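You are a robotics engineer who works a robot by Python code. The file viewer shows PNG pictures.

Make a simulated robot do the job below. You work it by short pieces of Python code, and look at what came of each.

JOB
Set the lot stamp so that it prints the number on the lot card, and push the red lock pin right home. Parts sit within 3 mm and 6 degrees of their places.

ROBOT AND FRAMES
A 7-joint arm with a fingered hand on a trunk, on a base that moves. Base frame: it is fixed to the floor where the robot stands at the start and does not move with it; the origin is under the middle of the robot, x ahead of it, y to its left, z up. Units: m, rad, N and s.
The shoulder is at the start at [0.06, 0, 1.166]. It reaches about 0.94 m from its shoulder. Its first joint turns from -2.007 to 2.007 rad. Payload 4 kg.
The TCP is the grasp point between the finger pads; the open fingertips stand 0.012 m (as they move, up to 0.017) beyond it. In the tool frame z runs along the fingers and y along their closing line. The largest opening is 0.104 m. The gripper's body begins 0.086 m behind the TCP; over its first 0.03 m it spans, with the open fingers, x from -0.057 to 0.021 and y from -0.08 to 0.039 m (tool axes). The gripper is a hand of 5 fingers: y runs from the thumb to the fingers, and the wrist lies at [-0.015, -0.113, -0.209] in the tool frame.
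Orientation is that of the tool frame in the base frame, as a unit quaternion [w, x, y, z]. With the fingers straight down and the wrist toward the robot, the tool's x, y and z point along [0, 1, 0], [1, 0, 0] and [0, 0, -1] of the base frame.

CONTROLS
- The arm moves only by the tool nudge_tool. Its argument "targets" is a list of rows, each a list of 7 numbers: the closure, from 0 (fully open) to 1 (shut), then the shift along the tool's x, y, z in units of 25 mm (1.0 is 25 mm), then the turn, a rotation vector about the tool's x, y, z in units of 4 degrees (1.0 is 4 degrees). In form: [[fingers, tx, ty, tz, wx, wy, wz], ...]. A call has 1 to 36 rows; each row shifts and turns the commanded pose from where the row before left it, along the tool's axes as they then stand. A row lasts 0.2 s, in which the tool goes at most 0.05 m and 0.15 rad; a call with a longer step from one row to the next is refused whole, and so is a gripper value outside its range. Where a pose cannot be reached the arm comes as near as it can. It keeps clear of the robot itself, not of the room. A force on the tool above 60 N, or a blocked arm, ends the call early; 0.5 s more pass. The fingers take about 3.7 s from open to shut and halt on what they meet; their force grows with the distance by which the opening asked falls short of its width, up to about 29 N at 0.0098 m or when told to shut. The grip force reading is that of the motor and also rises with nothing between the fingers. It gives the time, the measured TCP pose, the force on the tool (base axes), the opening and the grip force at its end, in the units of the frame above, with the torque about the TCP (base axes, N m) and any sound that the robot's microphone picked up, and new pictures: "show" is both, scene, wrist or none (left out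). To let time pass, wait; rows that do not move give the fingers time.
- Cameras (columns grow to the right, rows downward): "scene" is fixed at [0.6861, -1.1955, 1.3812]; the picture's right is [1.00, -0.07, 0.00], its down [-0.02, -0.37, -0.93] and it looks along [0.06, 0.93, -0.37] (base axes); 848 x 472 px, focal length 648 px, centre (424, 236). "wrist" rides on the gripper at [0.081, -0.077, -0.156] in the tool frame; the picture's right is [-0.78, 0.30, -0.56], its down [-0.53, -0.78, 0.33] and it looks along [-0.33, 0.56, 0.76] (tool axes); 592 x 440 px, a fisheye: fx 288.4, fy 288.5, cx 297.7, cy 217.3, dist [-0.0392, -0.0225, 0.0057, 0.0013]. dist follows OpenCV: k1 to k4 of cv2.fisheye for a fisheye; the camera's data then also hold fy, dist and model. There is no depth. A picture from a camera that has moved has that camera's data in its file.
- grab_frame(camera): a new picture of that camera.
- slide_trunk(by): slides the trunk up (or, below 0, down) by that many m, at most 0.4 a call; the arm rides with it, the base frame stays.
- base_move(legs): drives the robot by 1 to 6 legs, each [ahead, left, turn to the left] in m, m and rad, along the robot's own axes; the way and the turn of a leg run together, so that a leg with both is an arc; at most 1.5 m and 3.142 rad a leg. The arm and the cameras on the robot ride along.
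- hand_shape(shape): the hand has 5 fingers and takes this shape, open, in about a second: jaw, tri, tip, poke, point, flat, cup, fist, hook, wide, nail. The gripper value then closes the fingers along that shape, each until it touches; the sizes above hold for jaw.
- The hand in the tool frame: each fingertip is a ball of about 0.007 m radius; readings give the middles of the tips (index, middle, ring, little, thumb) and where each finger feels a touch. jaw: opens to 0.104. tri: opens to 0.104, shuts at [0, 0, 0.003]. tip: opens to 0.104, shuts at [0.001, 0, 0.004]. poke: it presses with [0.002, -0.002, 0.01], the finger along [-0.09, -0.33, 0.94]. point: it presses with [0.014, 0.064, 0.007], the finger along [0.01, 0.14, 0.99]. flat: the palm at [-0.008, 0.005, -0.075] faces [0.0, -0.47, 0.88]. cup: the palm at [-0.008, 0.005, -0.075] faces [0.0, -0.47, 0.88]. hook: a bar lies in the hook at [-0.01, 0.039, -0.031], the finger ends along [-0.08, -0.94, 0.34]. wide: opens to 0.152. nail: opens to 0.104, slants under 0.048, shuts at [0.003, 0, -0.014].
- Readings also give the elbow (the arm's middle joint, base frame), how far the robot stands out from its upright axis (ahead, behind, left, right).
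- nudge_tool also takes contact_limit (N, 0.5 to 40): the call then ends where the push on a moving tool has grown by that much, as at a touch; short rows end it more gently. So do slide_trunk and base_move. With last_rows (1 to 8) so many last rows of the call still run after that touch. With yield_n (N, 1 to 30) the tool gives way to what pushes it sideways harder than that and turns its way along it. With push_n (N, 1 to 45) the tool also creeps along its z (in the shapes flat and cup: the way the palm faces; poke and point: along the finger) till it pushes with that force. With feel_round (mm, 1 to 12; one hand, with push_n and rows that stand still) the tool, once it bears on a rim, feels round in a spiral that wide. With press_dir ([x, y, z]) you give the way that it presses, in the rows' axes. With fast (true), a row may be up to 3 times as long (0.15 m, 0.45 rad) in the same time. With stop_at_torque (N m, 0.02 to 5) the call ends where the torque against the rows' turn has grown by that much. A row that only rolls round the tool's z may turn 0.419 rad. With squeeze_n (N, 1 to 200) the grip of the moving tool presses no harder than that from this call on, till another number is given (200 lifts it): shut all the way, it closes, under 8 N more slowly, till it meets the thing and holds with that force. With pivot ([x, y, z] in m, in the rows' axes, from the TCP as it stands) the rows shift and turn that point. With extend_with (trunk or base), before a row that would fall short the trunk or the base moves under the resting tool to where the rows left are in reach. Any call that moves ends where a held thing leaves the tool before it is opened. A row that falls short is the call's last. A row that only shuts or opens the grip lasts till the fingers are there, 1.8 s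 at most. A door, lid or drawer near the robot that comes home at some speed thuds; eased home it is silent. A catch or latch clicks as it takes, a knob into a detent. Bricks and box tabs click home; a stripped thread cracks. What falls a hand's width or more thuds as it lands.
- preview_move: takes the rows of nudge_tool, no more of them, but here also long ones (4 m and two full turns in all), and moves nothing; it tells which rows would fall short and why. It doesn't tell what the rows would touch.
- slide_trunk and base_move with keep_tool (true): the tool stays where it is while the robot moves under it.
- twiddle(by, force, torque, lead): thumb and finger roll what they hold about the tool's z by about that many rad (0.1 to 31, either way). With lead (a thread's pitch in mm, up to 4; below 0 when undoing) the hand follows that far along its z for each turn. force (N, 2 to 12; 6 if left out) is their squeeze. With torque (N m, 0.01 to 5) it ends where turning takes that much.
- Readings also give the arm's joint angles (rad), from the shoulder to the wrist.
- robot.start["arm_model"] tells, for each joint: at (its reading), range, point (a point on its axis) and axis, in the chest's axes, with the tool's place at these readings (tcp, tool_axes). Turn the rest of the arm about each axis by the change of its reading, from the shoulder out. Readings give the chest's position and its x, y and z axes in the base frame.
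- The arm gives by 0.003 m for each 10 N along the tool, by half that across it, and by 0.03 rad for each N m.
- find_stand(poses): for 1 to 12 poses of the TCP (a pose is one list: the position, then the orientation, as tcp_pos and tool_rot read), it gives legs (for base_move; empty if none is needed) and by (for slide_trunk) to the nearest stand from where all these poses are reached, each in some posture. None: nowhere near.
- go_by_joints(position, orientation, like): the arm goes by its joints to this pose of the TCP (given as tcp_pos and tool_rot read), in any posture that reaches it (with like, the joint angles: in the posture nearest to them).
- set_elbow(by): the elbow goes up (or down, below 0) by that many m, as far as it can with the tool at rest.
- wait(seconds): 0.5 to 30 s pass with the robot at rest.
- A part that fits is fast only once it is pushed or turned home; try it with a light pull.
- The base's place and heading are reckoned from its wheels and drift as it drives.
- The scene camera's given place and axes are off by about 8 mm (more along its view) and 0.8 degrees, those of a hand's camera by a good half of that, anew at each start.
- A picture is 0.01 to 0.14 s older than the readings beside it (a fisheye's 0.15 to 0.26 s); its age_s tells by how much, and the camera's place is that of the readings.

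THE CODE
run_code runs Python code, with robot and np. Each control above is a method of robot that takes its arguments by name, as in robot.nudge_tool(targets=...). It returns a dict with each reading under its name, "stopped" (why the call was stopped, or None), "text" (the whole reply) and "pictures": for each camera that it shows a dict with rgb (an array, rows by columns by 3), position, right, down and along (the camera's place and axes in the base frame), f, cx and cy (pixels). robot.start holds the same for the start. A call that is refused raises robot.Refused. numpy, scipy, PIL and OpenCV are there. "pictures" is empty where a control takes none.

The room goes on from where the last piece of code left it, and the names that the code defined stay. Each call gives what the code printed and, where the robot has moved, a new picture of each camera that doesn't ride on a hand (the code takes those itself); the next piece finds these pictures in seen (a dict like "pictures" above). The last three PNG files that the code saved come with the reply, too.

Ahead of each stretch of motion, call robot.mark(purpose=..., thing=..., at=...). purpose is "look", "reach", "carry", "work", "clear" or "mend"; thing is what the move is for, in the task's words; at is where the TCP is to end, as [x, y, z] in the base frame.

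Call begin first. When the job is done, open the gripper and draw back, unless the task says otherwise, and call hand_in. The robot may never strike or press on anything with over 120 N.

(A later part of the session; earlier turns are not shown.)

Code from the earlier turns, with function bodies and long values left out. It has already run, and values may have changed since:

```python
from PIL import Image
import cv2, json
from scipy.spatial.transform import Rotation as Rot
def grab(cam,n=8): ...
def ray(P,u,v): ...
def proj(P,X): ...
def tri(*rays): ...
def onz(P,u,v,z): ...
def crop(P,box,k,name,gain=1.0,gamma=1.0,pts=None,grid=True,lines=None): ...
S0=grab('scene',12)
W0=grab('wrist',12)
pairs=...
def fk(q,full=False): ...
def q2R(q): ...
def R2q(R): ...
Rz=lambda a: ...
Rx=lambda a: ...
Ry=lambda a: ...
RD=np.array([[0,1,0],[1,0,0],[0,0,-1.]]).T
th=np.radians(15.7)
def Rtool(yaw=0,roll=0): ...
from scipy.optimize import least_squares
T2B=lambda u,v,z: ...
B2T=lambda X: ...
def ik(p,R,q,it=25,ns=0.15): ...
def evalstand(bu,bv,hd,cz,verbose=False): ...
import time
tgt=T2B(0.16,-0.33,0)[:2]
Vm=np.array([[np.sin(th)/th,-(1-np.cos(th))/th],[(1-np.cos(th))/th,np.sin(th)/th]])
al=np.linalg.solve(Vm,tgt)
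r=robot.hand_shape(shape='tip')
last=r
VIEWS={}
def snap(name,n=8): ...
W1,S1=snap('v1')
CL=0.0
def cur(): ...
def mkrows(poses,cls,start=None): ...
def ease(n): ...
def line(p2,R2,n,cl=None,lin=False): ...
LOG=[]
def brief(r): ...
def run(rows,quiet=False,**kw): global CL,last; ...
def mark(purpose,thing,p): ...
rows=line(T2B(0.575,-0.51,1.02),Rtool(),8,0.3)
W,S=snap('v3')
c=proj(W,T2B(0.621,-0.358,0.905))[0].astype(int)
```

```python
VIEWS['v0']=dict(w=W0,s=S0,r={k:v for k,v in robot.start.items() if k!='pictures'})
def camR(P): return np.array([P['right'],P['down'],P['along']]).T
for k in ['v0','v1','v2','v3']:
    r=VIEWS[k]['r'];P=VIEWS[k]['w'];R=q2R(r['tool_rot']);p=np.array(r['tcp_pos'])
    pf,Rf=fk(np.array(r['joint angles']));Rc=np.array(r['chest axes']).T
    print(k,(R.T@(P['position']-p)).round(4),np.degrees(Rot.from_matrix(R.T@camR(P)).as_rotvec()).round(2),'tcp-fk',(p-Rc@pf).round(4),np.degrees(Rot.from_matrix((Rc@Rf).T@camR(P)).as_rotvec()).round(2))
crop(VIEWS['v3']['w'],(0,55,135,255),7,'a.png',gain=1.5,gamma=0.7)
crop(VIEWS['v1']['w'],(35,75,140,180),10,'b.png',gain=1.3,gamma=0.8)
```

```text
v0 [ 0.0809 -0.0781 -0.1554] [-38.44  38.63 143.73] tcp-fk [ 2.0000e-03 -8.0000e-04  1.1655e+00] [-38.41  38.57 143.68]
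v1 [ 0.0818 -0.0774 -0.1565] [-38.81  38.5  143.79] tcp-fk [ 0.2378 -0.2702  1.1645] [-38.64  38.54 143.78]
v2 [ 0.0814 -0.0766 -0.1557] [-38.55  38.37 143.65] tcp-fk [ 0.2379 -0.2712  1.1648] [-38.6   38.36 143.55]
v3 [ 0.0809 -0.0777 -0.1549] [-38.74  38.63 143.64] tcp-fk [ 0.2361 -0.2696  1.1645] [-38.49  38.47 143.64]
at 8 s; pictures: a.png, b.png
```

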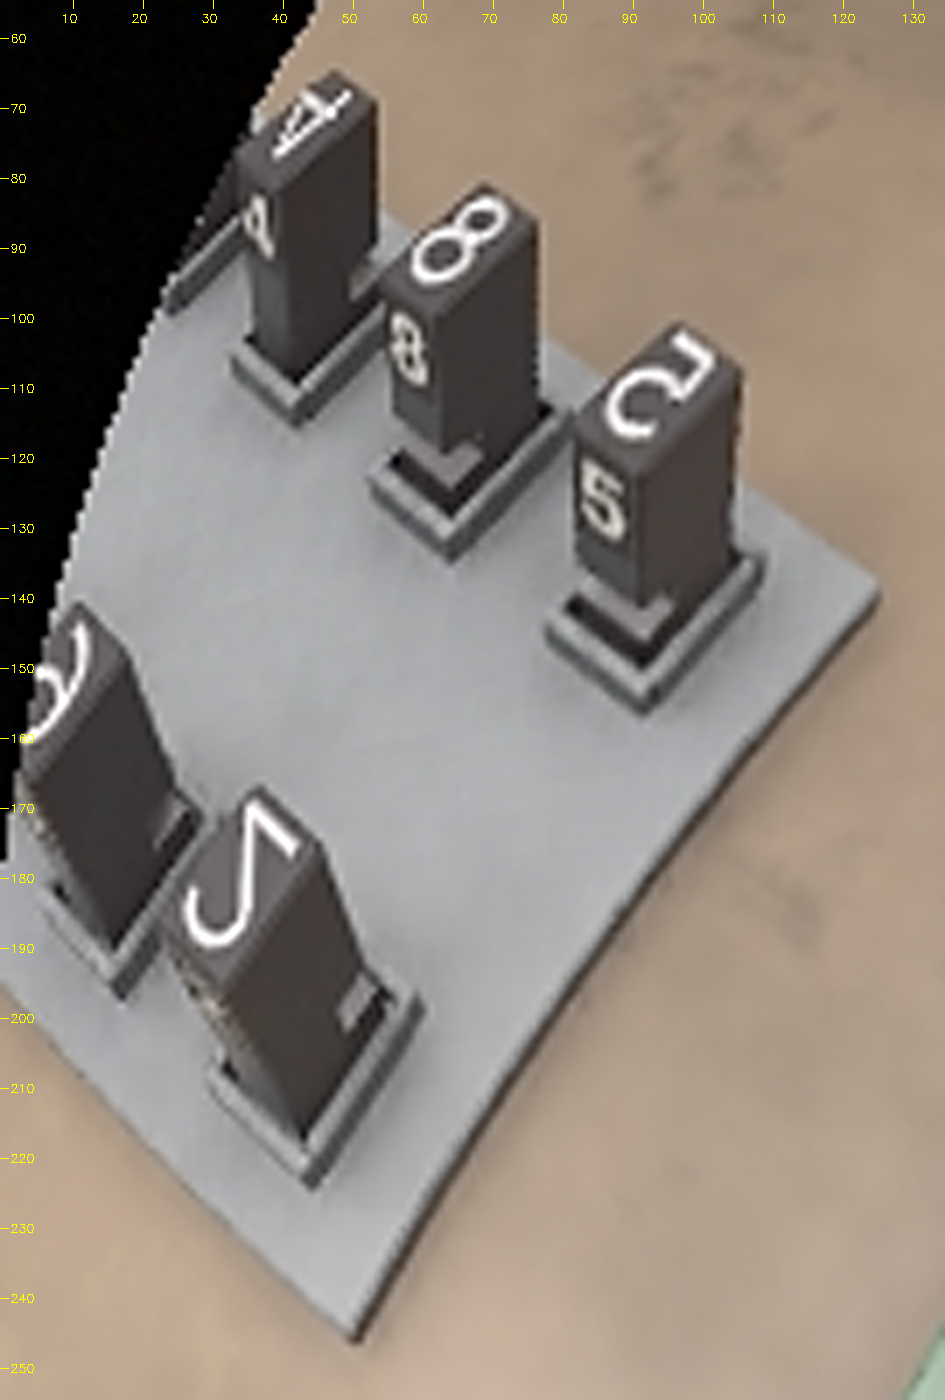

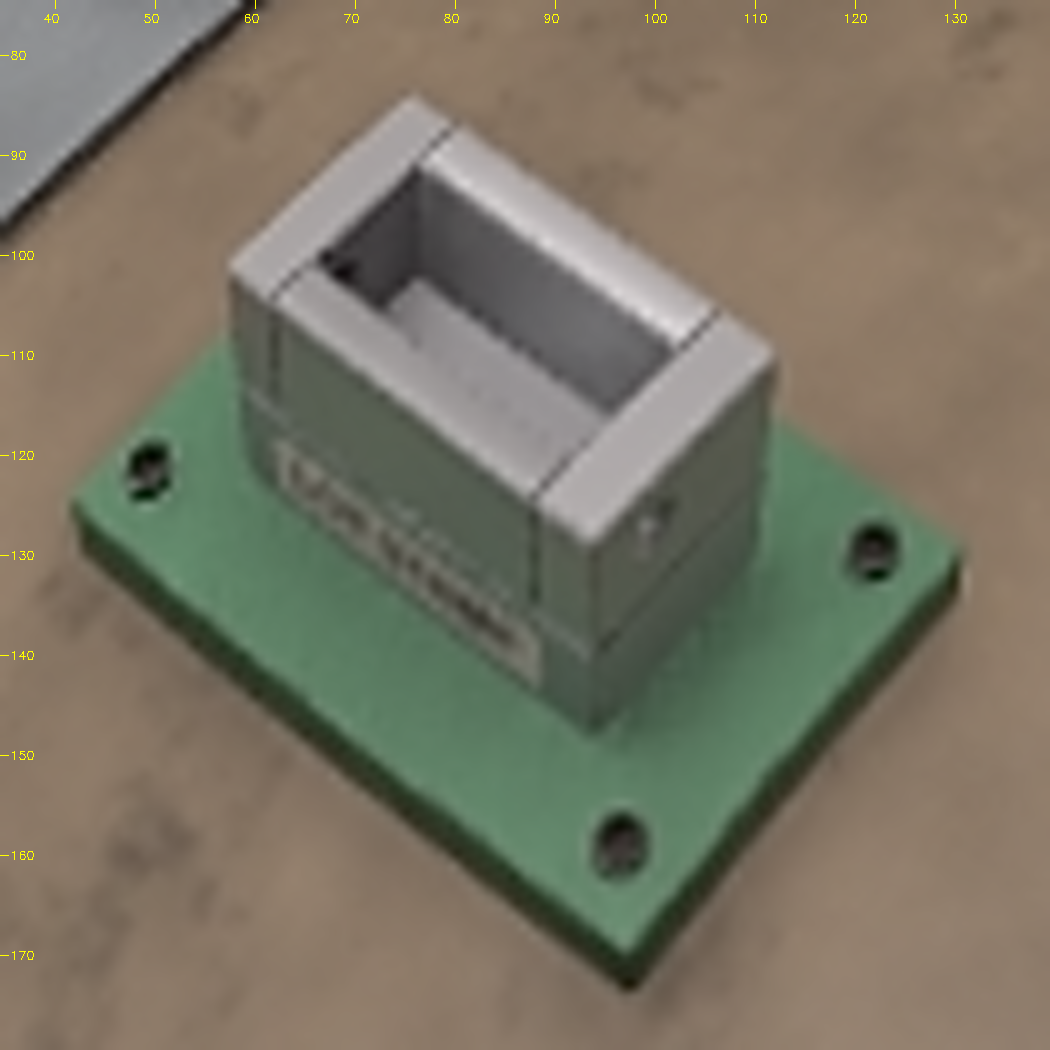

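```python
for k in ['v1','v2','v3']:
    print(k,B2T(VIEWS[k]['w']['position']).round(4),B2T(np.array(VIEWS[k]['r']['tcp_pos'])).round(4),np.degrees(Rot.from_matrix(Rtool().T@camR(VIEWS[k]['w'])).as_rotvec()).round(2))
RT=Rz(th)
def ortho(M):
    u,s,vt=np.linalg.svd(M);return u@vt
# nominal camera-in-tool
RC0=Rot.from_rotvec(np.radians([-38.6,38.5,143.68])).as_matrix();PC0=np.array([0.0812,-0.0774,-0.1557])
def projc(Xc,cam):
    x,y,z=Xc.T
    if cam=='s': return np.c_[424+648.4*x/z,236+648.4*y/z]
    r=np.hypot(x,y);t=np.arctan2(r,z);k=W0['dist']
    td=t*(1+k[0]*t**2+k[1]*t**4+k[2]*t**6+k[3]*t**8)/np.maximum(r,1e-12)
    return np.c_[297.7+288.4*td*x,217.3+288.5*td*y]
def given(view):
    P=S0 if view=='s' else VIEWS[view]['w']
    return RT.T@P['position'],RT.T@ortho(camR(P))
def toolgiven(view):
    c,R=given(view);Rt=R@RC0.T;return c-Rt@PC0,Rt
ex=lambda w:Rot.from_rotvec(w).as_matrix()
G=dict(hu=0.621,hv=-0.358,hy=0.,ht=0.927,hl=0.047,hw=0.021,sl=0.035,sw=0.0115,hf=0.901,bl=0.076,bw=0.042,bt=0.874,tz=0.861,scu=0.033,scv=0.064,scz=0.877,
       ru=0.643,rv=-0.101,ry=0.,rl=0.103,rw=0.07,rt=0.865,tt=0.918,ta=0.010,tb=0.0075,du=0.0425,dv=0.05,ka=0.014,kb=0.0115,kt=0.871,
       pu=0.731,pv=-0.628,py=0.,pa=0.025,pt=0.92)
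for i in range(6): G['he%d'%i]=0.;G['s%d'%i]=0.
def addview(v):
    for i in range(6): G.setdefault('%s_%d'%(v,i),0.)
for v in VIEWS: addview(v)
g6=lambda G,pre:np.array([G[pre+str(i)] for i in range(6)])
def toolpose(G,view):
    p,R=toolgiven(view);d=g6(G,view+'_');return p+d[:3],ex(d[3:])@R
def campose(G,view):
    if view=='s':
        c,R=given('s');d=g6(G,'s');return c+d[:3],ex(d[3:])@R
    p,R=toolpose(G,view);h=g6(G,'he');return p+R@(PC0+h[:3]),R@ex(h[3:])@RC0
def pj(G,view,X):
    c,R=campose(G,view);return projc((np.atleast_2d(X)-c)@R,'s' if view=='s' else 'w')
H=lambda G,a,b,z:np.array([G['hu']+a-G['hy']*b,G['hv']+b+G['hy']*a,z])
K=lambda G,a,b,z:np.array([G['ru']+a-G['ry']*b,G['rv']+b+G['ry']*a,z])
B=lambda G,a,b,z:np.array([G['pu']+a-G['py']*b,G['pv']+b+G['py']*a,z])
SG={'FL':(-1,1),'FR':(-1,-1),'BR':(1,-1),'BL':(1,1)}
TP={'3':(-1,1.5),'7':(-1,.5),'9':(-1,-.5),'2':(-1,-1.5),'6':(1,1.5),'4':(1,.5),'8':(1,-.5),'5':(1,-1.5)}
def PTS(G,n):
    if n[0]=='t' and n[1:] in TP: a,b=TP[n[1:]];return K(G,a*G['du'],b*G['dv'],G['tt'])
    if n=='baseFRb': return H(G,-G['bw'],-G['bl'],G['tz'])
    a,b=SG[n[-2:]];n=n[:-2]
    if n=='screw': return H(G,a*G['scu'],b*G['scv'],G['scz'])
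    if n=='top': return H(G,a*G['hw'],b*G['hl'],G['ht'])
    if n=='slot': return H(G,a*G['sw'],b*G['sl'],G['ht'])
    if n=='floor': return H(G,a*G['sw'],b*G['sl'],G['hf'])
    if n=='base': return H(G,a*G['bw'],b*G['bl'],G['bt'])
    if n=='rack': return K(G,a*G['rw'],b*G['rl'],G['rt'])
    if n=='blk': return B(G,a*G['pa'],b*G['pa'],G['pt'])
OBS=[]
for k,(a,b) in pairs.items(): OBS+= [('s',k,a),('v0',k,b)]
for k,(a,b) in {'blkFR':((510.7,341.5),(349,114)),'blkFL':((495.5,324.7),(333.3,104.8)),'blkBL':((526,318.5),(333,92))}.items(): OBS+= [('s',k,a),('v0',k,b)]
OBS+=[('v1',k,p) for k,p in dict(screwFL=(49.4,121.5),screwFR=(96.6,159),screwBR=(121.8,129.5),topFL=(57.3,101.2),topBL=(75.9,83.9),topBR=(112.1,110),topFR=(93.5,128.8),baseFL=(41.5,124.8),baseFR=(97.2,170.3),baseBR=(130.8,129.7),floorBL=(76.4,102.2),slotBL=(76.4,91.2),blkFL=(236.5,151.5),blkBL=(249,135.5)).items()]
OBS+=[('v2',k,p) for k,p in dict(screwFL=(63.6,184),screwFR=(151.8,249.2),screwBR=(181.3,199.5),topFL=(75.6,160.6),topBL=(101.9,129.3),topBR=(172.4,179.6),topFR=(149,214.6),baseFL=(52,189),baseBR=(193.9,198.2),floorBL=(105.1,157),slotBL=(105.7,142.2),slotBR=(156.8,178.2),slotFR=(142.3,199.3),rackBR=(85.3,87.5)).items()]
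OBS+=[('v3',k,p) for k,p in dict(screwBL=(162.2,220.6),screwFR=(249,345),screwFL=(128.7,281.7),topFL=(157.2,270.7),topBL=(182.6,223.8),topBR=(279.6,281),topFR=(263.6,326.8),baseBL=(158.2,205.2),floorBR=(248.8,287.5),slotBL=(192.5,241.5),slotBR=(263,283.3),slotFL=(177.7,270),rackBR=(125.3,138.3),rackFR=(50.2,245),t5=(93.7,110),t2=(34,179.8),t4=(43.7,72.8)).items()]
def priors(G,keys):
    out=[]
    for k in keys:
        if k.startswith('he'): out.append(G[k]/(0.004 if int(k[2])<3 else 0.008))
        elif k[0]=='s' and k[1].isdigit(): out.append(G[k]/(0.008 if int(k[1])<3 else 0.012))
        elif '_' in k and k.split('_')[0] in VIEWS:
            i=int(k.split('_')[1]);s=0.0005 if i<3 else 0.0015
            if k.startswith('v0_') and i in(0,1,5): s=0.006 if i<3 else 0.01
            out.append(G[k]/s)
    return np.array(out)
def solve(G,keys,resf,loss='linear'):
    def f(x):
        g=dict(G);g.update(zip(keys,x));return np.r_[resf(g),priors(g,keys)]
    r=least_squares(f,[G[k] for k in keys],x_scale=0.001,loss=loss,f_scale=1.5,max_nfev=25)
    g=dict(G);g.update(zip(keys,map(float,r.x)))
    sd=np.sqrt(np.diag(np.linalg.pinv(r.jac.T@r.jac)))
    return g,dict(zip(keys,sd)),r
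resP=lambda g:np.concatenate([(pj(g,v,PTS(g,n))[0]-p)/0.4 for v,n,p in OBS])
keys=[k for k in G if k not in('ta','tb','ka','kb','kt')]
G,sd,r=solve(G,keys,resP)
print('rms',np.sqrt(np.mean(resP(G)**2))*0.4)
def show(G,sd): print('  '.join('%s=%.1f(%.1f)'%(k,G[k]*1000,sd[k]*1000) for k in sd))
show(G,sd)
```

```text
v1 [ 0.408  -0.5788  1.2729] [ 0.4846 -0.6609  1.1162] [-38.89  38.37 144.24]
v2 [ 0.4998 -0.4297  1.1749] [ 0.5759 -0.511   1.019 ] [-38.48  38.16 143.7 ]
v3 [ 0.5396 -0.3077  1.1412] [ 0.6177 -0.3886  0.9865] [-38.83  38.83 143.62]
rms 0.2766014310939273
hu=606.7(3.7)  hv=-359.1(3.6)  hy=11.3(3.1)  ht=932.2(3.7)  hl=46.0(0.2)  hw=20.9(0.1)  sl=32.8(0.2)  sw=12.4(0.1)  hf=904.8(3.8)  bl=74.0(0.3)  bw=44.5(0.2)  bt=879.6(3.8)  tz=867.3(3.8)  scu=32.8(0.2)  scv=62.4(0.2)  scz=883.4(3.8)  ru=624.2(3.8)  rv=-110.2(3.8)  ry=15.2(3.8)  rl=99.0(0.5)  rw=69.2(0.3)  rt=870.7(3.9)  tt=924.6(3.9)  du=42.2(0.2)  dv=47.7(0.3)  pu=719.6(3.8)  pv=-625.8(3.7)  py=-11.3(9.5)  pa=24.0(0.3)  pt=924.3(3.8)  he0=0.2(3.6)  s0=-5.0(4.7)  he1=1.2(3.6)  s1=-2.5(4.5)  he2=5.0(3.6)  s2=18.3(4.6)  he3=-3.1(1.9)  s3=-8.8(2.2)  he4=-8.4(1.8)  s4=4.2(3.5)  he5=-0.1(2.8)  s5=7.6(3.1)  v1_0=0.4(0.5)  v1_1=-0.1(0.5)  v1_2=-0.2(0.5)  v1_3=-0.2(1.3)  v1_4=-0.3(1.4)  v1_5=-1.3(1.3)  v2_0=-0.8(0.4)  v2_1=0.1(0.4)  v2_2=0.4(0.4)  v2_3=0.7(1.3)  v2_4=0.2(1.4)  v2_5=0.7(1.3)  v3_0=0.5(0.4)  v3_1=0.0(0.4)  v3_2=0.1(0.4)  v3_3=0.3(1.3)  v3_4=-0.8(1.4)  v3_5=0.7(1.3)  v0_0=-6.3(1.6)  v0_1=1.5(1.7)  v0_2=-0.3(0.5)  v0_3=-0.9(1.3)  v0_4=1.0(1.3)  v0_5=-1.6(2.5)
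at 8 s; pictures: none, as the robot has not moved
```

```python
def pjt(G,X):
    h=g6(G,'he');return projc((np.atleast_2d(X)-(PC0+h[:3]))@(ex(h[3:])@RC0),'w')
def ballring(c,cam,rad,n=32):
    d=c-cam;d/=np.linalg.norm(d);a=np.cross(d,[0.3,0.2,1]);a/=np.linalg.norm(a);b=np.cross(d,a)
    t=np.linspace(0,2*np.pi,n);return c+rad*(np.outer(np.cos(t),a)+np.outer(np.sin(t),b))
def tipsheet(g,views,name,cam='w',half=22,k=9):
    rowsI=[]
    for v in views:
        ims=[]
        for i in (0,4):
            c=np.array(VIEWS[v]['r']['fingertips'][i])
            if cam=='w': L=pjt(g,ballring(c,PC0,0.007));m=pjt(g,c)[0]
            else:
                p,R=toolpose(g,v);cc=p+R@c;L=pj(g,'s',ballring(cc,campose(g,'s')[0],0.007));m=pj(g,'s',cc)[0]
            x,y=m.astype(int);crop(VIEWS[v][cam],(x-half,y-half,x+half,y+half),k,'/tmp/t.png',gain=1.5,gamma=0.8,pts=[m],lines=[L])
            ims.append(np.array(Image.open('/tmp/t.png')))
        rowsI.append(np.vstack(ims))
    Image.fromarray(np.hstack(rowsI)).save(name)
g=dict(G);g['he0']=g['he1']=g['he2']=0
tipsheet(g,['v1','v2','v3'],'a.png',k=10)
tipsheet(G,['v1','v2','v3'],'b.png',cam='s',half=16,k=14)
```

```text
at 8 s; pictures: a.png, t.png, b.png
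```

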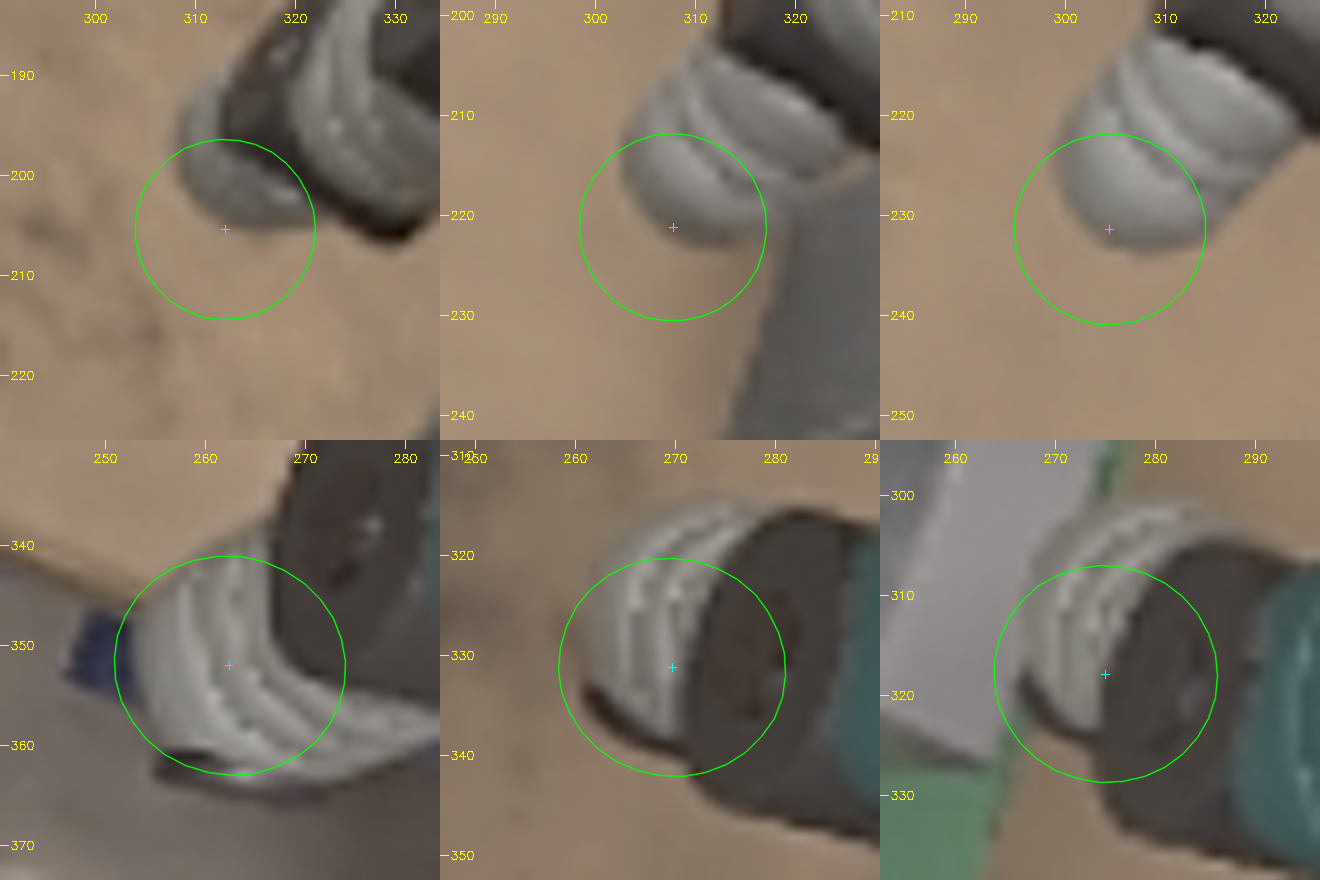

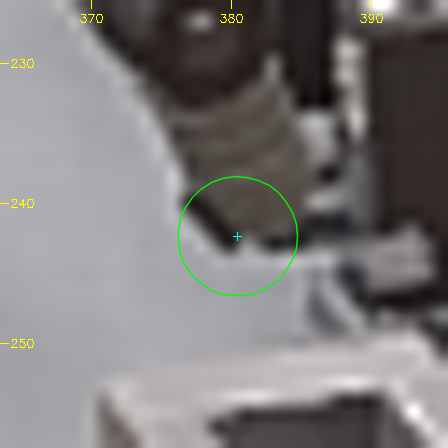

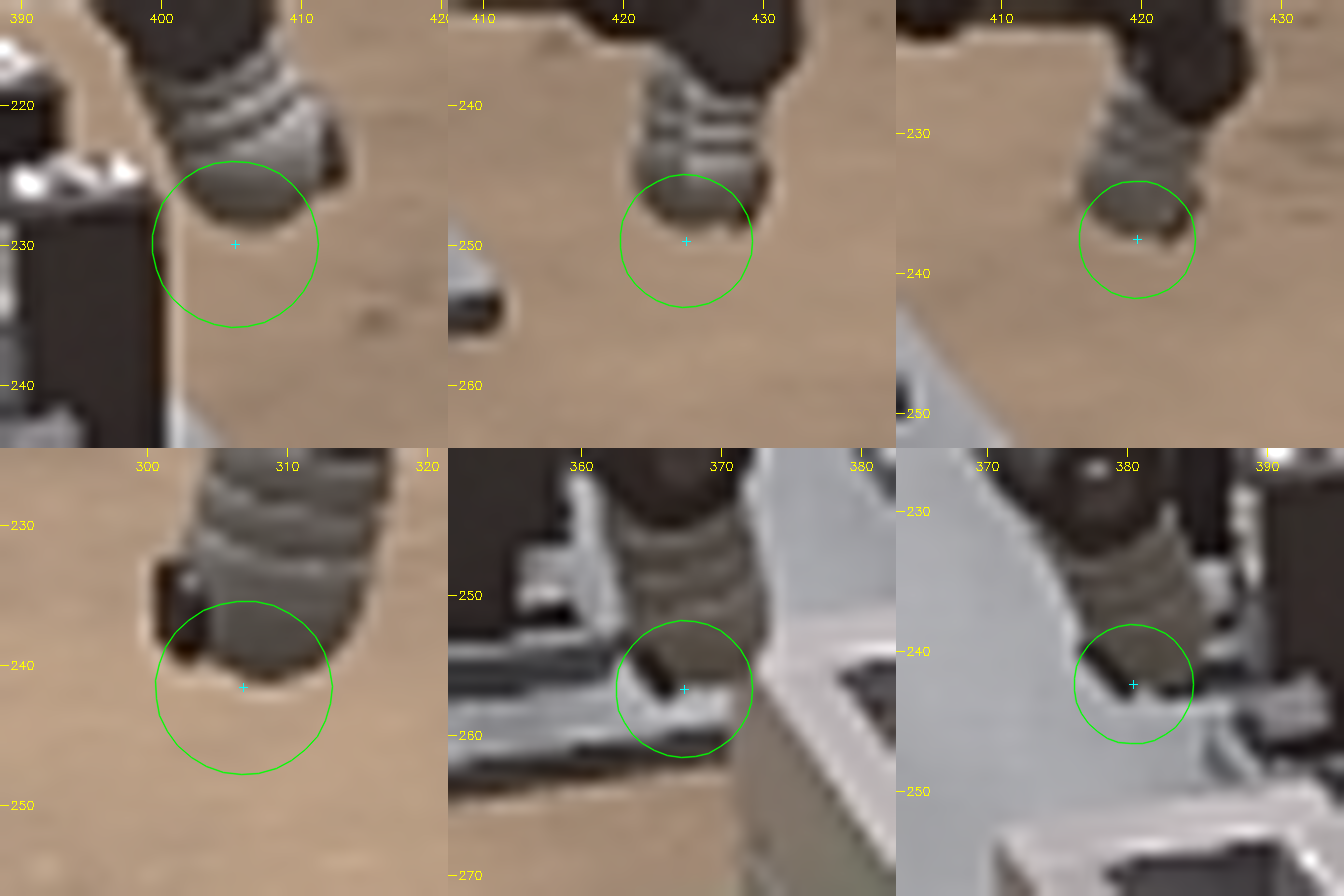

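```python
TOBS=[('v1','w',0,(316.7,196.7),.5),('v2','w',0,(311.7,214.1),.5),('v3','w',0,(308.4,224.2),.5),('v1','w',4,(264.7,350),2),('v3','w',4,(278.2,311.7),2),
('v1','s',0,(406.2,222.9),.5),('v1','s',4,(308.4,235.2),.5),('v2','s',0,(425.3,244.2),.5),('v2','s',4,(368.3,251.6),.5),('v3','s',0,(419.8,233.4),.5),('v3','s',4,(381.5,238.8),.5)]
def resT(g):
    out=[]
    for v,cam,i,px,s in TOBS:
        c=np.array(VIEWS[v]['r']['fingertips'][i])
        if cam=='w': m=pjt(g,c)[0]
        else: p,R=toolpose(g,v);m=pj(g,'s',p+R@c)[0]
        out.append((m-px)/s)
    return np.concatenate(out)
G,sd,r=solve(G,keys,lambda g:np.r_[resP(g),resT(g)])
print('rms',np.sqrt(np.mean(resP(G)**2))*0.4,resT(G).round(1));show(G,sd)
```

```text
rms 0.2844137828244064 [ 0.5  1.1  0.1 -1.5  0.  -0.8  0.1 -0.  -0.   1.1  0.2  1.4 -0.3 -0.8
 -0.6  1.4 -0.5  0.1  0.5  0.6 -1.1 -0.9]
hu=605.0(0.6)  hv=-363.2(0.5)  hy=9.6(2.8)  ht=927.0(0.6)  hl=46.1(0.2)  hw=20.9(0.1)  sl=32.9(0.2)  sw=12.5(0.1)  hf=899.5(0.8)  bl=74.2(0.3)  bw=44.6(0.2)  bt=874.2(0.7)  tz=861.8(0.9)  scu=32.8(0.2)  scv=62.6(0.2)  scz=878.0(0.7)  ru=623.0(1.1)  rv=-114.1(1.2)  ry=12.8(3.5)  rl=99.0(0.5)  rw=69.2(0.3)  rt=865.6(1.0)  tt=919.6(0.9)  du=42.2(0.2)  dv=47.7(0.3)  pu=717.2(0.8)  pv=-630.5(0.7)  py=-14.2(9.4)  pa=24.1(0.3)  pt=918.9(0.8)  he0=-3.6(0.6)  s0=-9.6(2.1)  he1=-0.2(0.6)  s1=-6.9(2.6)  he2=9.4(0.6)  s2=10.5(2.0)  he3=-1.1(1.8)  s3=-7.0(1.8)  he4=-9.0(1.8)  s4=2.2(2.2)  he5=1.8(2.5)  s5=5.7(2.5)  v1_0=0.3(0.4)  v1_1=-0.1(0.5)  v1_2=-0.2(0.4)  v1_3=-0.3(1.3)  v1_4=-0.2(1.3)  v1_5=-1.2(1.2)  v2_0=-0.9(0.4)  v2_1=0.0(0.4)  v2_2=0.5(0.4)  v2_3=0.4(1.3)  v2_4=0.4(1.3)  v2_5=1.0(1.2)  v3_0=0.7(0.4)  v3_1=0.1(0.4)  v3_2=-0.2(0.4)  v3_3=0.4(1.3)  v3_4=-1.1(1.4)  v3_5=0.7(1.2)  v0_0=-5.3(1.2)  v0_1=1.8(1.4)  v0_2=-0.2(0.5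)  v0_3=-0.7(1.3)  v0_4=0.4(1.3)  v0_5=-2.2(2.4)
at 8 s; pictures: none, as the robot has not moved
```

```python
def tp(v,g=None):
    p,R=toolpose(G if g is None else g,v);return p,np.degrees(Rot.from_matrix(R@RD.T).as_rotvec())
for v in ['v1','v2','v3']: print(v,tp(v)[0].round(4),tp(v)[1].round(2))
d12=np.array([0.575,-0.51,1.02])-B2T(np.array(VIEWS['v1']['r']['tcp_pos']));d23=np.array([0.62,-0.39,0.985])-B2T(np.array(VIEWS['v2']['r']['tcp_pos']))
c3=np.array([tp('v1')[0]+d12+d23,tp('v2')[0]+d23,tp('v3')[0],B2T(np.array(VIEWS['v1']['r']['tcp_pos']))+d12+d23,B2T(np.array(VIEWS['v2']['r']['tcp_pos']))+d23,B2T(np.array(VIEWS['v3']['r']['tcp_pos']))]);print(c3.round(4))
p5=PTS(G,'t5');print(p5)
YAW=0.6
rows=line(T2B(p5[0],p5[1],0.948),Rtool(YAW),9,0.58)
print(robot.preview_move(targets=rows)['text'])
run(rows)
W,S=snap('v4');addview('v4')
crop(W,(0,0,592,440),2,'a.png',gain=1.3,gamma=0.8)
crop(W,(200,200,340,350),8,'b.png',gain=1.5,gamma=0.7,pts=[pj(G,'v4',PTS(G,'t5'))[0]])
```

```text
v1 [ 0.4848 -0.6609  1.117 ] [-0.01  0.01 -0.67]
v2 [ 0.5756 -0.5108  1.0193] [0.03 0.29 0.09]
v3 [ 0.6184 -0.3891  0.9858] [-0.07 -0.35  0.  ]
[[ 0.6192 -0.389   0.9868]
 [ 0.6197 -0.3898  0.9853]
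 [ 0.6184 -0.3891  0.9858]
 [ 0.6191 -0.389   0.986 ]
 [ 0.62   -0.39    0.985 ]
 [ 0.6177 -0.3886  0.9865]]
[ 0.66610312 -0.18516113  0.91956856]
every row is in reach
fingertips at the last pose, as now bent (base frame): [[0.725, 0.011, 0.945], [0.692, -0.008, 0.996], [0.694, -0.024, 1.004], [0.696, -0.036, 1.011], [0.661, -0.007, 0.946]]
t 10.9 uvz [ 0.6681 -0.1848  0.9493] rot [-0.07  0.09  0.4 ] F [-0.9 -0.5 -0.4] T [0.01, 0.0, -0.01] open 0.0443 gf 0.1 stop None
   q [-0.834, 0.642, -0.571, 2.059, 2.47, 0.108, -2.005] tips [0.0, 0.0294, 0.0037] [-0.0003, -0.0304, 0.0024] chest [0.2383, -0.269, 1.1661]
   > joints allow a turn about the tool's z of: [5.76, -4.014]
at 11 s; pictures: scene, a.png, b.png
```

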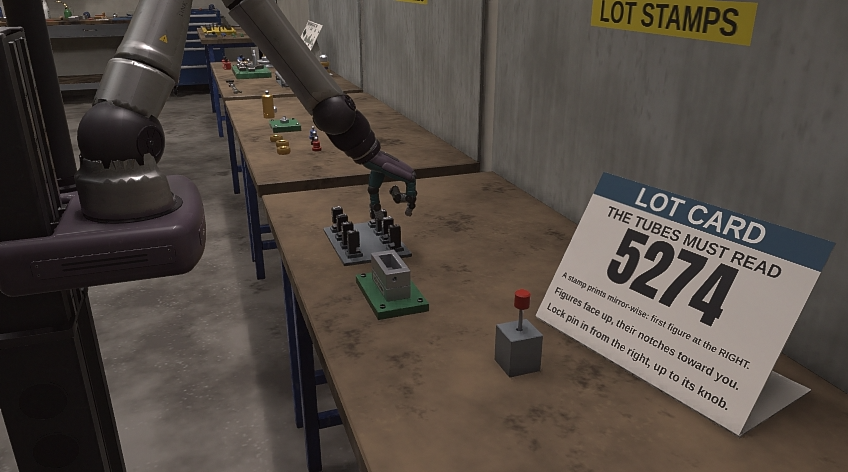

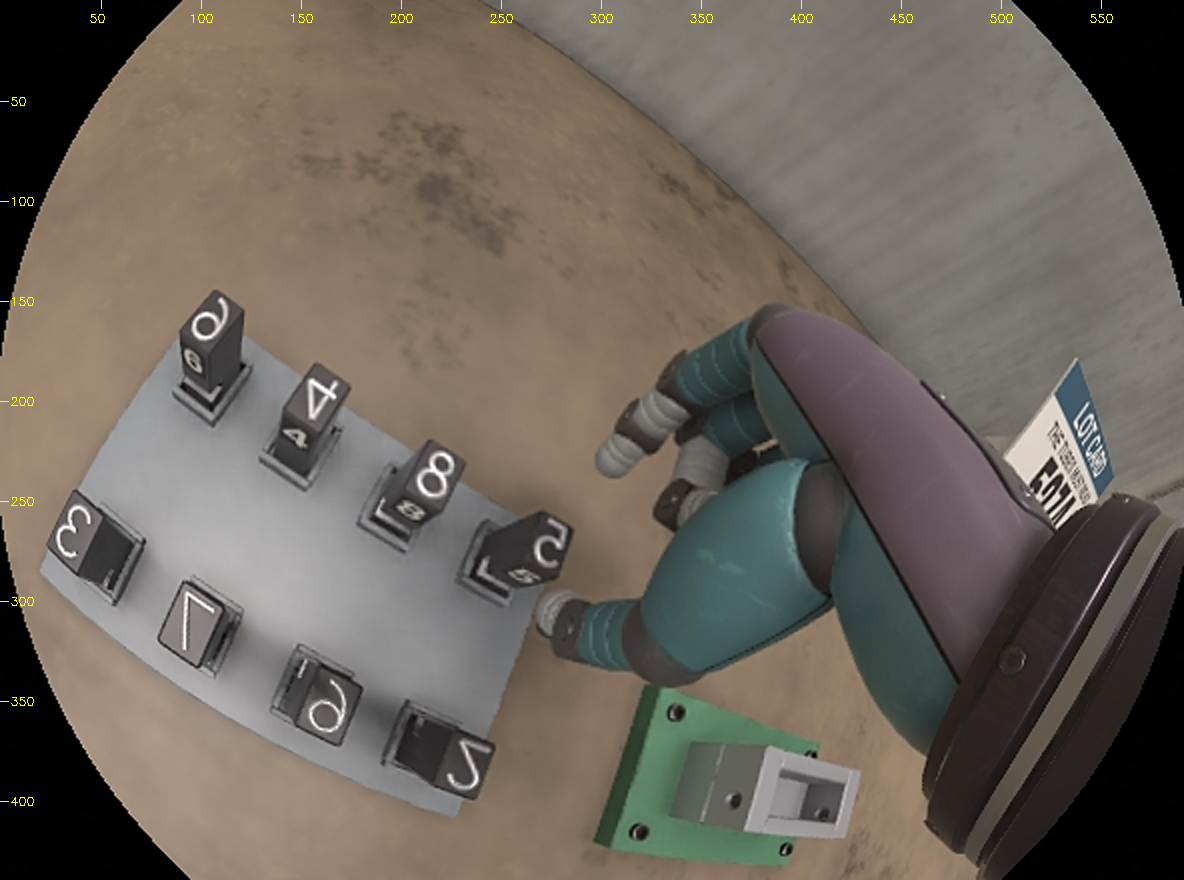

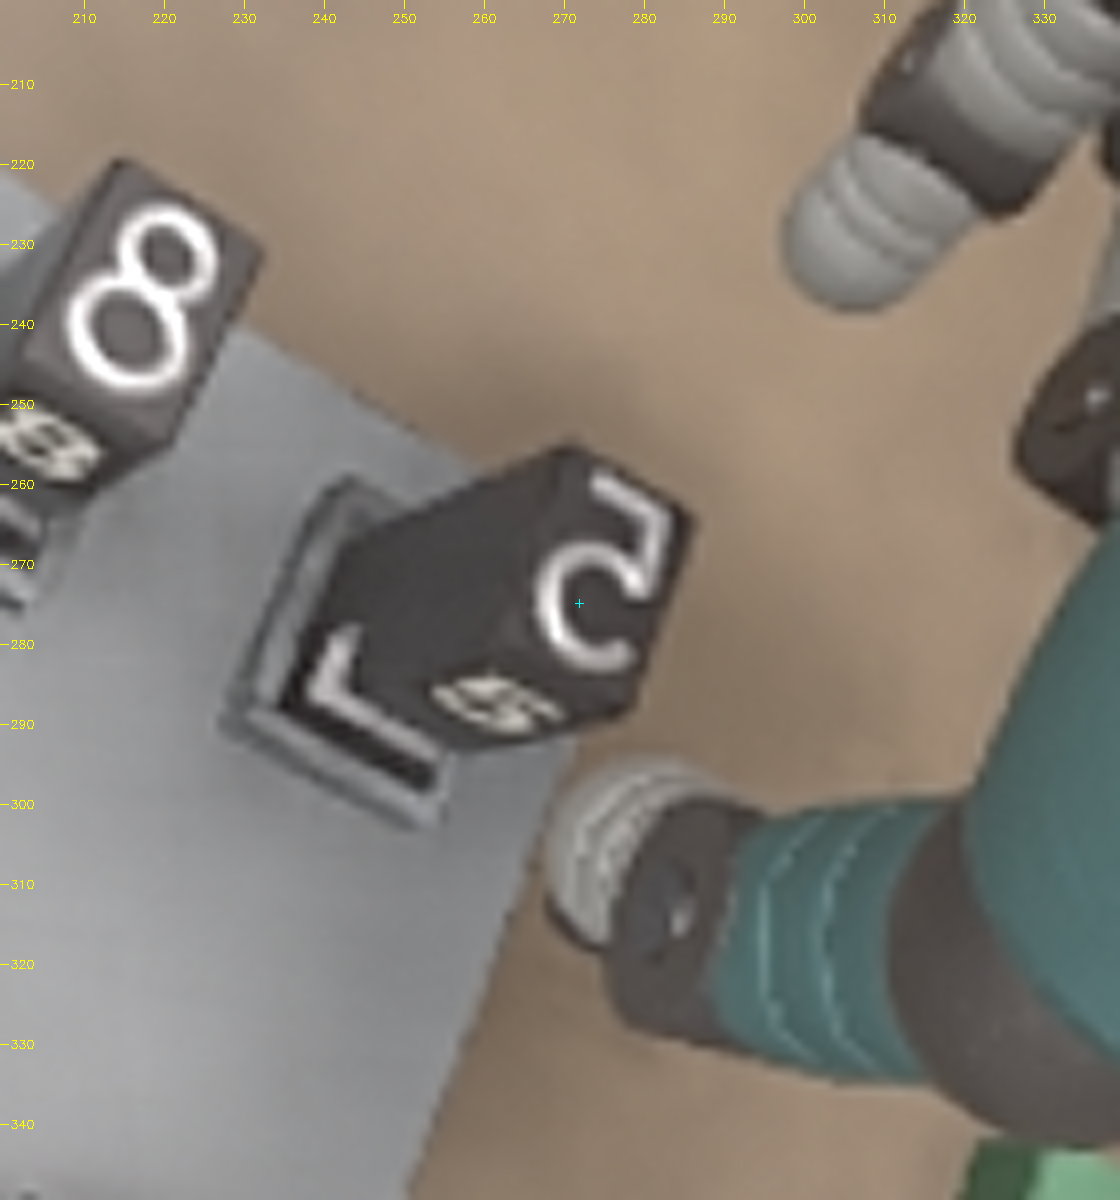

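```python
from scipy.ndimage import map_coordinates
from scipy.spatial import cKDTree
OBS+=[('v4',k,p) for k,p in dict(screwBL=(337.7,355.7),screwFL=(319.5,415.7),screwFR=(392.6,424.3),t5=(274.2,272),t8=(217.6,237),t7=(95.5,311.7),t4=(158,198),rackFL=(19.5,284.7),rackFR=(228.7,408),topBL=(384,372.5),topFL=(372.5,415),topBR=(430,385),topFR=(422.7,418.5)).items()]
TOBS+=[('v4','w',0,(306.8,228.8),.5)]
keys+=['v4_%d'%i for i in range(6)]
G,sd,r=solve(G,keys,lambda g:np.r_[resP(g),resT(g)],loss='soft_l1')
G.update(ta=0.012,tb=0.0078,ka=0.0155,kb=0.0115,kt=G['rt']+0.005)
for n in TP:
    for s in 'uvy': G['o'+n+s]=0.
def bx(F,g,a0,a1,b0,b1,z0,z1,yaw): return (F(g,(a0+a1)/2,(b0+b1)/2,(z0+z1)/2),Rz(yaw),np.array([a1-a0,b1-b0,z1-z0])/2)
def BOX(g,n):
    if n=='holder': return bx(H,g,-g['hw'],g['hw'],-g['hl'],g['hl'],g['bt'],g['ht'],g['hy'])
    if n=='slot': return bx(H,g,-g['sw'],g['sw'],-g['sl'],g['sl'],g['hf'],g['ht'],g['hy'])
    if n=='body': return bx(H,g,-g['hw'],g['hw'],-g['hl'],g['hl'],g['bt'],g['hf'],g['hy'])
    if n=='wF': return bx(H,g,-g['hw'],-g['sw'],-g['hl'],g['hl'],g['bt'],g['ht'],g['hy'])
    if n=='wB': return bx(H,g,g['sw'],g['hw'],-g['hl'],g['hl'],g['bt'],g['ht'],g['hy'])
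    if n=='wL': return bx(H,g,-g['hw'],g['hw'],g['sl'],g['hl'],g['bt'],g['ht'],g['hy'])
    if n=='wR': return bx(H,g,-g['hw'],g['hw'],-g['hl'],-g['sl'],g['bt'],g['ht'],g['hy'])
    if n=='base': return bx(H,g,-g['bw'],g['bw'],-g['bl'],g['bl'],g['tz'],g['bt'],g['hy'])
    if n=='rack': return bx(K,g,-g['rw'],g['rw'],-g['rl'],g['rl'],g['tz'],g['rt'],g['ry'])
    if n=='blk': return bx(B,g,-g['pa'],g['pa'],-g['pa'],g['pa'],g['tz'],g['pt'],g['py'])
    a,b=TP[n[1]];a*=g['du'];b*=g['dv']
    if n[0]=='k': return bx(K,g,a-g['ka'],a+g['ka'],b-g['kb'],b+g['kb'],g['rt'],g['kt'],g['ry'])
    if n[0]=='t':
        a+=g['o'+n[1]+'u'];b+=g['o'+n[1]+'v'];return bx(K,g,a-g['ta'],a+g['ta'],b-g['tb'],b+g['tb'],g['rt'],g['tt'],g['ry']+g['o'+n[1]+'y'])
    if n[0]=='f':  # free type with own pose
        d=g6(g,n+'.');return d[:3],ex(d[3:]),np.array([g['ta'],g['tb'],(g['tt']-g['rt'])/2])
def hidden(X,c,boxes):
    h=np.zeros(len(X),bool)
    for C,R,hs in boxes:
        o=(X-C)@R;d=(c-X)@R;d[np.abs(d)<1e-12]=1e-12;hh=hs-0.0001
        t1=(-hh-o)/d;t2=(hh-o)/d;tn=np.minimum(t1,t2).max(1);tf=np.maximum(t1,t2).min(1)
        h|=(tn<tf)&(tf>0)&(tn<1)
    return h
def samples(g,view,names,occ,step=2.0):
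    c,Rc=campose(g,view);out=[]
    for n in names:
        C,R,hs=BOX(g,n)
        for ax in range(3):
            o=[i for i in range(3) if i!=ax]
            for s1 in(-1,1):
                for s2 in(-1,1):
                    e=np.zeros((2,3));e[:,o[0]]=s1;e[:,o[1]]=s2;e[:,ax]=(-1,1)
                    px=pj(g,view,C+(e*hs)@R.T);m=max(2,int(np.linalg.norm(px[1]-px[0])/step))
                    L=e[0]+np.outer((np.arange(m)+.5)/m,e[1]-e[0]);X=C+(L*hs)@R.T
                    ok=~hidden(X,c,occ)
                    if ok.any():
                        p=pj(g,view,X[ok]);t=pj(g,view,X[ok]+R[:,ax]*1e-4)-p;t/=np.linalg.norm(t,axis=1)[:,None]
                        out.append((n,L[ok],p,t))
    return out
def handmask(view,tips=True):
    m=np.zeros((440,592),np.uint8)
    cv2.fillPoly(m,[np.array([(392,146),(480,195),(592,240),(592,440),(470,430),(455,375),(412,310),(345,347),(310,338),(308,300),(330,268),(322,250),(335,215),(335,170)])],1)
    if tips:
        ft=VIEWS[view]['r']['fingertips']
        a=pjt(G,np.array(ft[0]))[0].astype(int);b=pjt(G,np.array(ft[4]))[0].astype(int)
        cv2.line(m,tuple(map(int,a)),(348,185),1,26);cv2.line(m,tuple(map(int,b)),(320,318),1,30)
    yy,xx=np.mgrid[:440,:592];m[np.hypot(xx-297.7,yy-217.3)>292]=1
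    return m
def match(g,view,img,names,occn,w=2.5,mask=None,thr=5,others=()):
    occ=[BOX(g,n) for n in occn]
    E=samples(g,view,names,occ);D=samples(g,view,list(names)+list(others),occ,0.7)
    if not E: return []
    DP=np.vstack([e[2] for e in D]);tree=cKDTree(DP);out=[]
    ss=np.arange(-w-1,w+1.01,0.25)
    for n,L,p,t in E:
        nr=np.c_[-t[:,1],t[:,0]]
        ok=(p[:,0]>4)&(p[:,1]>4)&(p[:,0]<img.shape[1]-5)&(p[:,1]<img.shape[0]-5)
        if n[0] in 'tf': ok&=~((L[:,2]<-0.15)&(L[:,2]>-0.75))
        for i in np.where(ok)[0]:
            if mask is not None and mask[int(p[i,1]),int(p[i,0])]: ok[i]=False;continue
            q=DP[tree.query_ball_point(p[i],2.6)]-p[i]
            if len(q) and (np.abs(q@nr[i])>0.3).any(): ok[i]=False
        if not ok.any(): continue
        L,p,t,nr=L[ok],p[ok],t[ok],nr[ok]
        Q=p[:,None,None,:]+ss[None,:,None,None]*nr[:,None,None,:]+np.array([-.8,0,.8])[None,None,:,None]*t[:,None,None,:]
        pr=np.stack([map_coordinates(img[...,c],[Q[...,1],Q[...,0]],order=1).mean(2) for c in range(3)],-1)
        gr=np.linalg.norm(pr[:,4:]-pr[:,:-4],axis=2)/3**.5;sc=ss[2:-2]
        keep=[];q=[];wt=[]
        for i in range(len(p)):
            j=np.argmax(gr[i]*np.exp(-0.5*(sc/w)**2))
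            while 0<j<len(sc)-1 and max(gr[i,j-1],gr[i,j+1])>gr[i,j]: j+=1 if gr[i,j+1]>gr[i,j-1] else -1
            if j<2 or j>len(sc)-3 or gr[i,j]<thr: continue
            a=j;b=j
            while a>0 and gr[i,a-1]>0.5*gr[i,j] and j-a<6:a-=1
            while b<len(sc)-1 and gr[i,b+1]>0.5*gr[i,j] and b-j<6:b+=1
            ww=gr[i,a:b+1]-0.5*gr[i,j];s0=(ww*sc[a:b+1]).sum()/ww.sum()
            keep.append(i);q.append(p[i]+s0*nr[i]);wt.append(min(1,gr[i,j]/15))
        if keep: out.append((n,L[keep],np.array(q),nr[keep],np.array(wt)))
    res=[]
    for n in names:
        o=[x for x in out if x[0]==n]
        if o: res.append((view,n,*[np.concatenate([x[k] for x in o]) for k in(1,2,3,4)]))
    return res
def resE(g,M,s=0.5):
    out=[];bc={};cc={}
    for view,n,L,q,nr,wt in M:
        if n not in bc: bc[n]=BOX(g,n)
        if view not in cc: cc[view]=campose(g,view)
        C,R,hs=bc[n];c,Rc=cc[view]
        out.append(((projc((C+(L*hs)@R.T-c)@Rc,'s' if view=='s' else 'w')-q)*nr).sum(1)*wt/s)
    return np.concatenate(out)
def overlay(g,view,P,box,k,name,names,occn,gain=1.4,gamma=0.75,pts=None):
    E=samples(g,view,names,[BOX(g,n) for n in occn],1.5)
    lines=[[p-0.35*t,p+0.35*t] for e in E for p,t in zip(e[2],e[3])]
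    crop(P,box,k,name,gain=gain,gamma=gamma,lines=lines,pts=pts)
FIX=['holder','slot','base','rack','blk']+['k'+n for n in TP];OCC=['body','wF','wB','wL','wR','base','rack','blk']+['k'+n for n in TP];TY=['t'+n for n in TP]
keysE=[k for k in G]
t0=time.time()
def resO(g): return np.array([g['o'+n+s]/(0.0005 if s!='y' else 0.02) for n in TP for s in 'uvy'])
for w in (2.5,1.5):
    M=match(G,'s',S0['rgb'],FIX+TY,OCC+TY,w)
    for v in ['v0','v1','v2','v3','v4']:
        M+=match(G,v,VIEWS[v]['w']['rgb'],[n for n in FIX+TY if not(n=='blk' and v in('v2','v3','v4'))],OCC+TY,w,handmask(v))
    G,sd,r=solve(G,keysE,lambda g:np.r_[resP(g)*0.5,resT(g),resE(g,M),resO(g)],loss='soft_l1')
    e=resE(G,M,1);print(len(e),np.sqrt(np.mean(e**2)),np.median(abs(e)),time.time()-t0)
show(G,sd)
overlay(G,'v4',VIEWS['v4']['w'],(10,135,300,420),4,'a.png',FIX+TY,OCC+TY)
overlay(G,'v4',VIEWS['v4']['w'],(290,335,440,440),8,'b.png',FIX+TY,OCC+TY)
overlay(G,'s',S0,(315,190,440,325),8,'c.png',FIX+TY,OCC+TY)
```

```text
2782 0.5808398010519862 0.1827652809330409 9.40173864364624
2990 0.36083615173817224 0.16719597893637012 15.689361333847046
hu=606.9(0.5)  hv=-362.8(0.4)  hy=1.5(1.8)  ht=927.0(0.5)  hl=46.4(0.1)  hw=21.3(0.0)  sl=33.6(0.1)  sw=12.5(0.0)  hf=897.9(0.6)  bl=74.1(0.1)  bw=44.8(0.1)  bt=874.7(0.5)  tz=860.6(0.6)  scu=32.9(0.3)  scv=62.7(0.3)  scz=877.9(0.7)  ru=626.3(0.7)  rv=-113.5(0.6)  ry=3.9(1.8)  rl=99.4(0.2)  rw=69.4(0.2)  rt=867.5(0.6)  tt=920.2(0.6)  ta=11.3(0.0)  tb=7.5(0.0)  du=41.5(0.1)  dv=47.6(0.1)  ka=14.5(0.1)  kb=12.5(0.1)  kt=875.4(0.7)  pu=716.7(0.7)  pv=-631.8(0.5)  py=-9.4(5.6)  pa=24.7(0.1)  pt=918.9(0.5)  he0=-2.8(0.4)  s0=-13.9(1.8)  he1=-0.4(0.5)  s1=-5.8(1.7)  he2=9.1(0.5)  s2=9.2(1.4)  he3=-3.6(1.1)  s3=-5.1(1.0)  he4=-8.3(1.1)  s4=3.7(1.4)  he5=8.3(1.8)  s5=-1.0(1.8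)  v1_0=0.3(0.5)  v1_1=0.1(0.4)  v1_2=-0.2(0.4)  v1_3=-0.6(1.2)  v1_4=0.8(1.3)  v1_5=0.6(1.1)  v2_0=-1.1(0.5)  v2_1=-0.3(0.3)  v2_2=0.8(0.4)  v2_3=-0.9(1.2)  v2_4=-1.2(1.3)  v2_5=-1.1(1.1)  v3_0=2.2(0.4)  v3_1=0.1(0.3)  v3_2=-0.5(0.4)  v3_3=0.1(1.2)  v3_4=-2.2(1.5)  v3_5=-1.0(1.0)  v0_0=-5.5(0.8)  v0_1=6.3(1.0)  v0_2=0.0(0.4)  v0_3=-0.6(1.2)  v0_4=1.2(1.3)  v0_5=-6.9(1.6)  v4_0=-0.3(0.5)  v4_1=0.0(0.4)  v4_2=0.0(0.4)  v4_3=3.4(1.4)  v4_4=0.4(1.2)  v4_5=1.5(1.0)  o3u=-0.9(0.1)  o3v=0.7(0.2)  o3y=10.5(10.2)  o7u=-0.9(0.1)  o7v=0.3(0.1)  o7y=2.1(8.5)  o9u=-1.0(0.1)  o9v=-0.9(0.1)  o9y=0.7(9.2)  o2u=-1.1(0.1)  o2v=-0.5(0.2)  o2y=-22.6(11.3)  o6u=0.3(0.2)  o6v=0.5(0.2)  o6y=-12.2(10.4)  o4u=0.1(0.2)  o4v=0.2(0.1)  o4y=1.2(11.1)  o8u=-0.1(0.2)  o8v=-0.6(0.2)  o8y=-31.2(12.5)  o5u=-0.3(0.2)  o5v=-0.8(0.2)  o5y=2.8(10.1)
at 11 s; pictures: a.png, b.png, c.png
```

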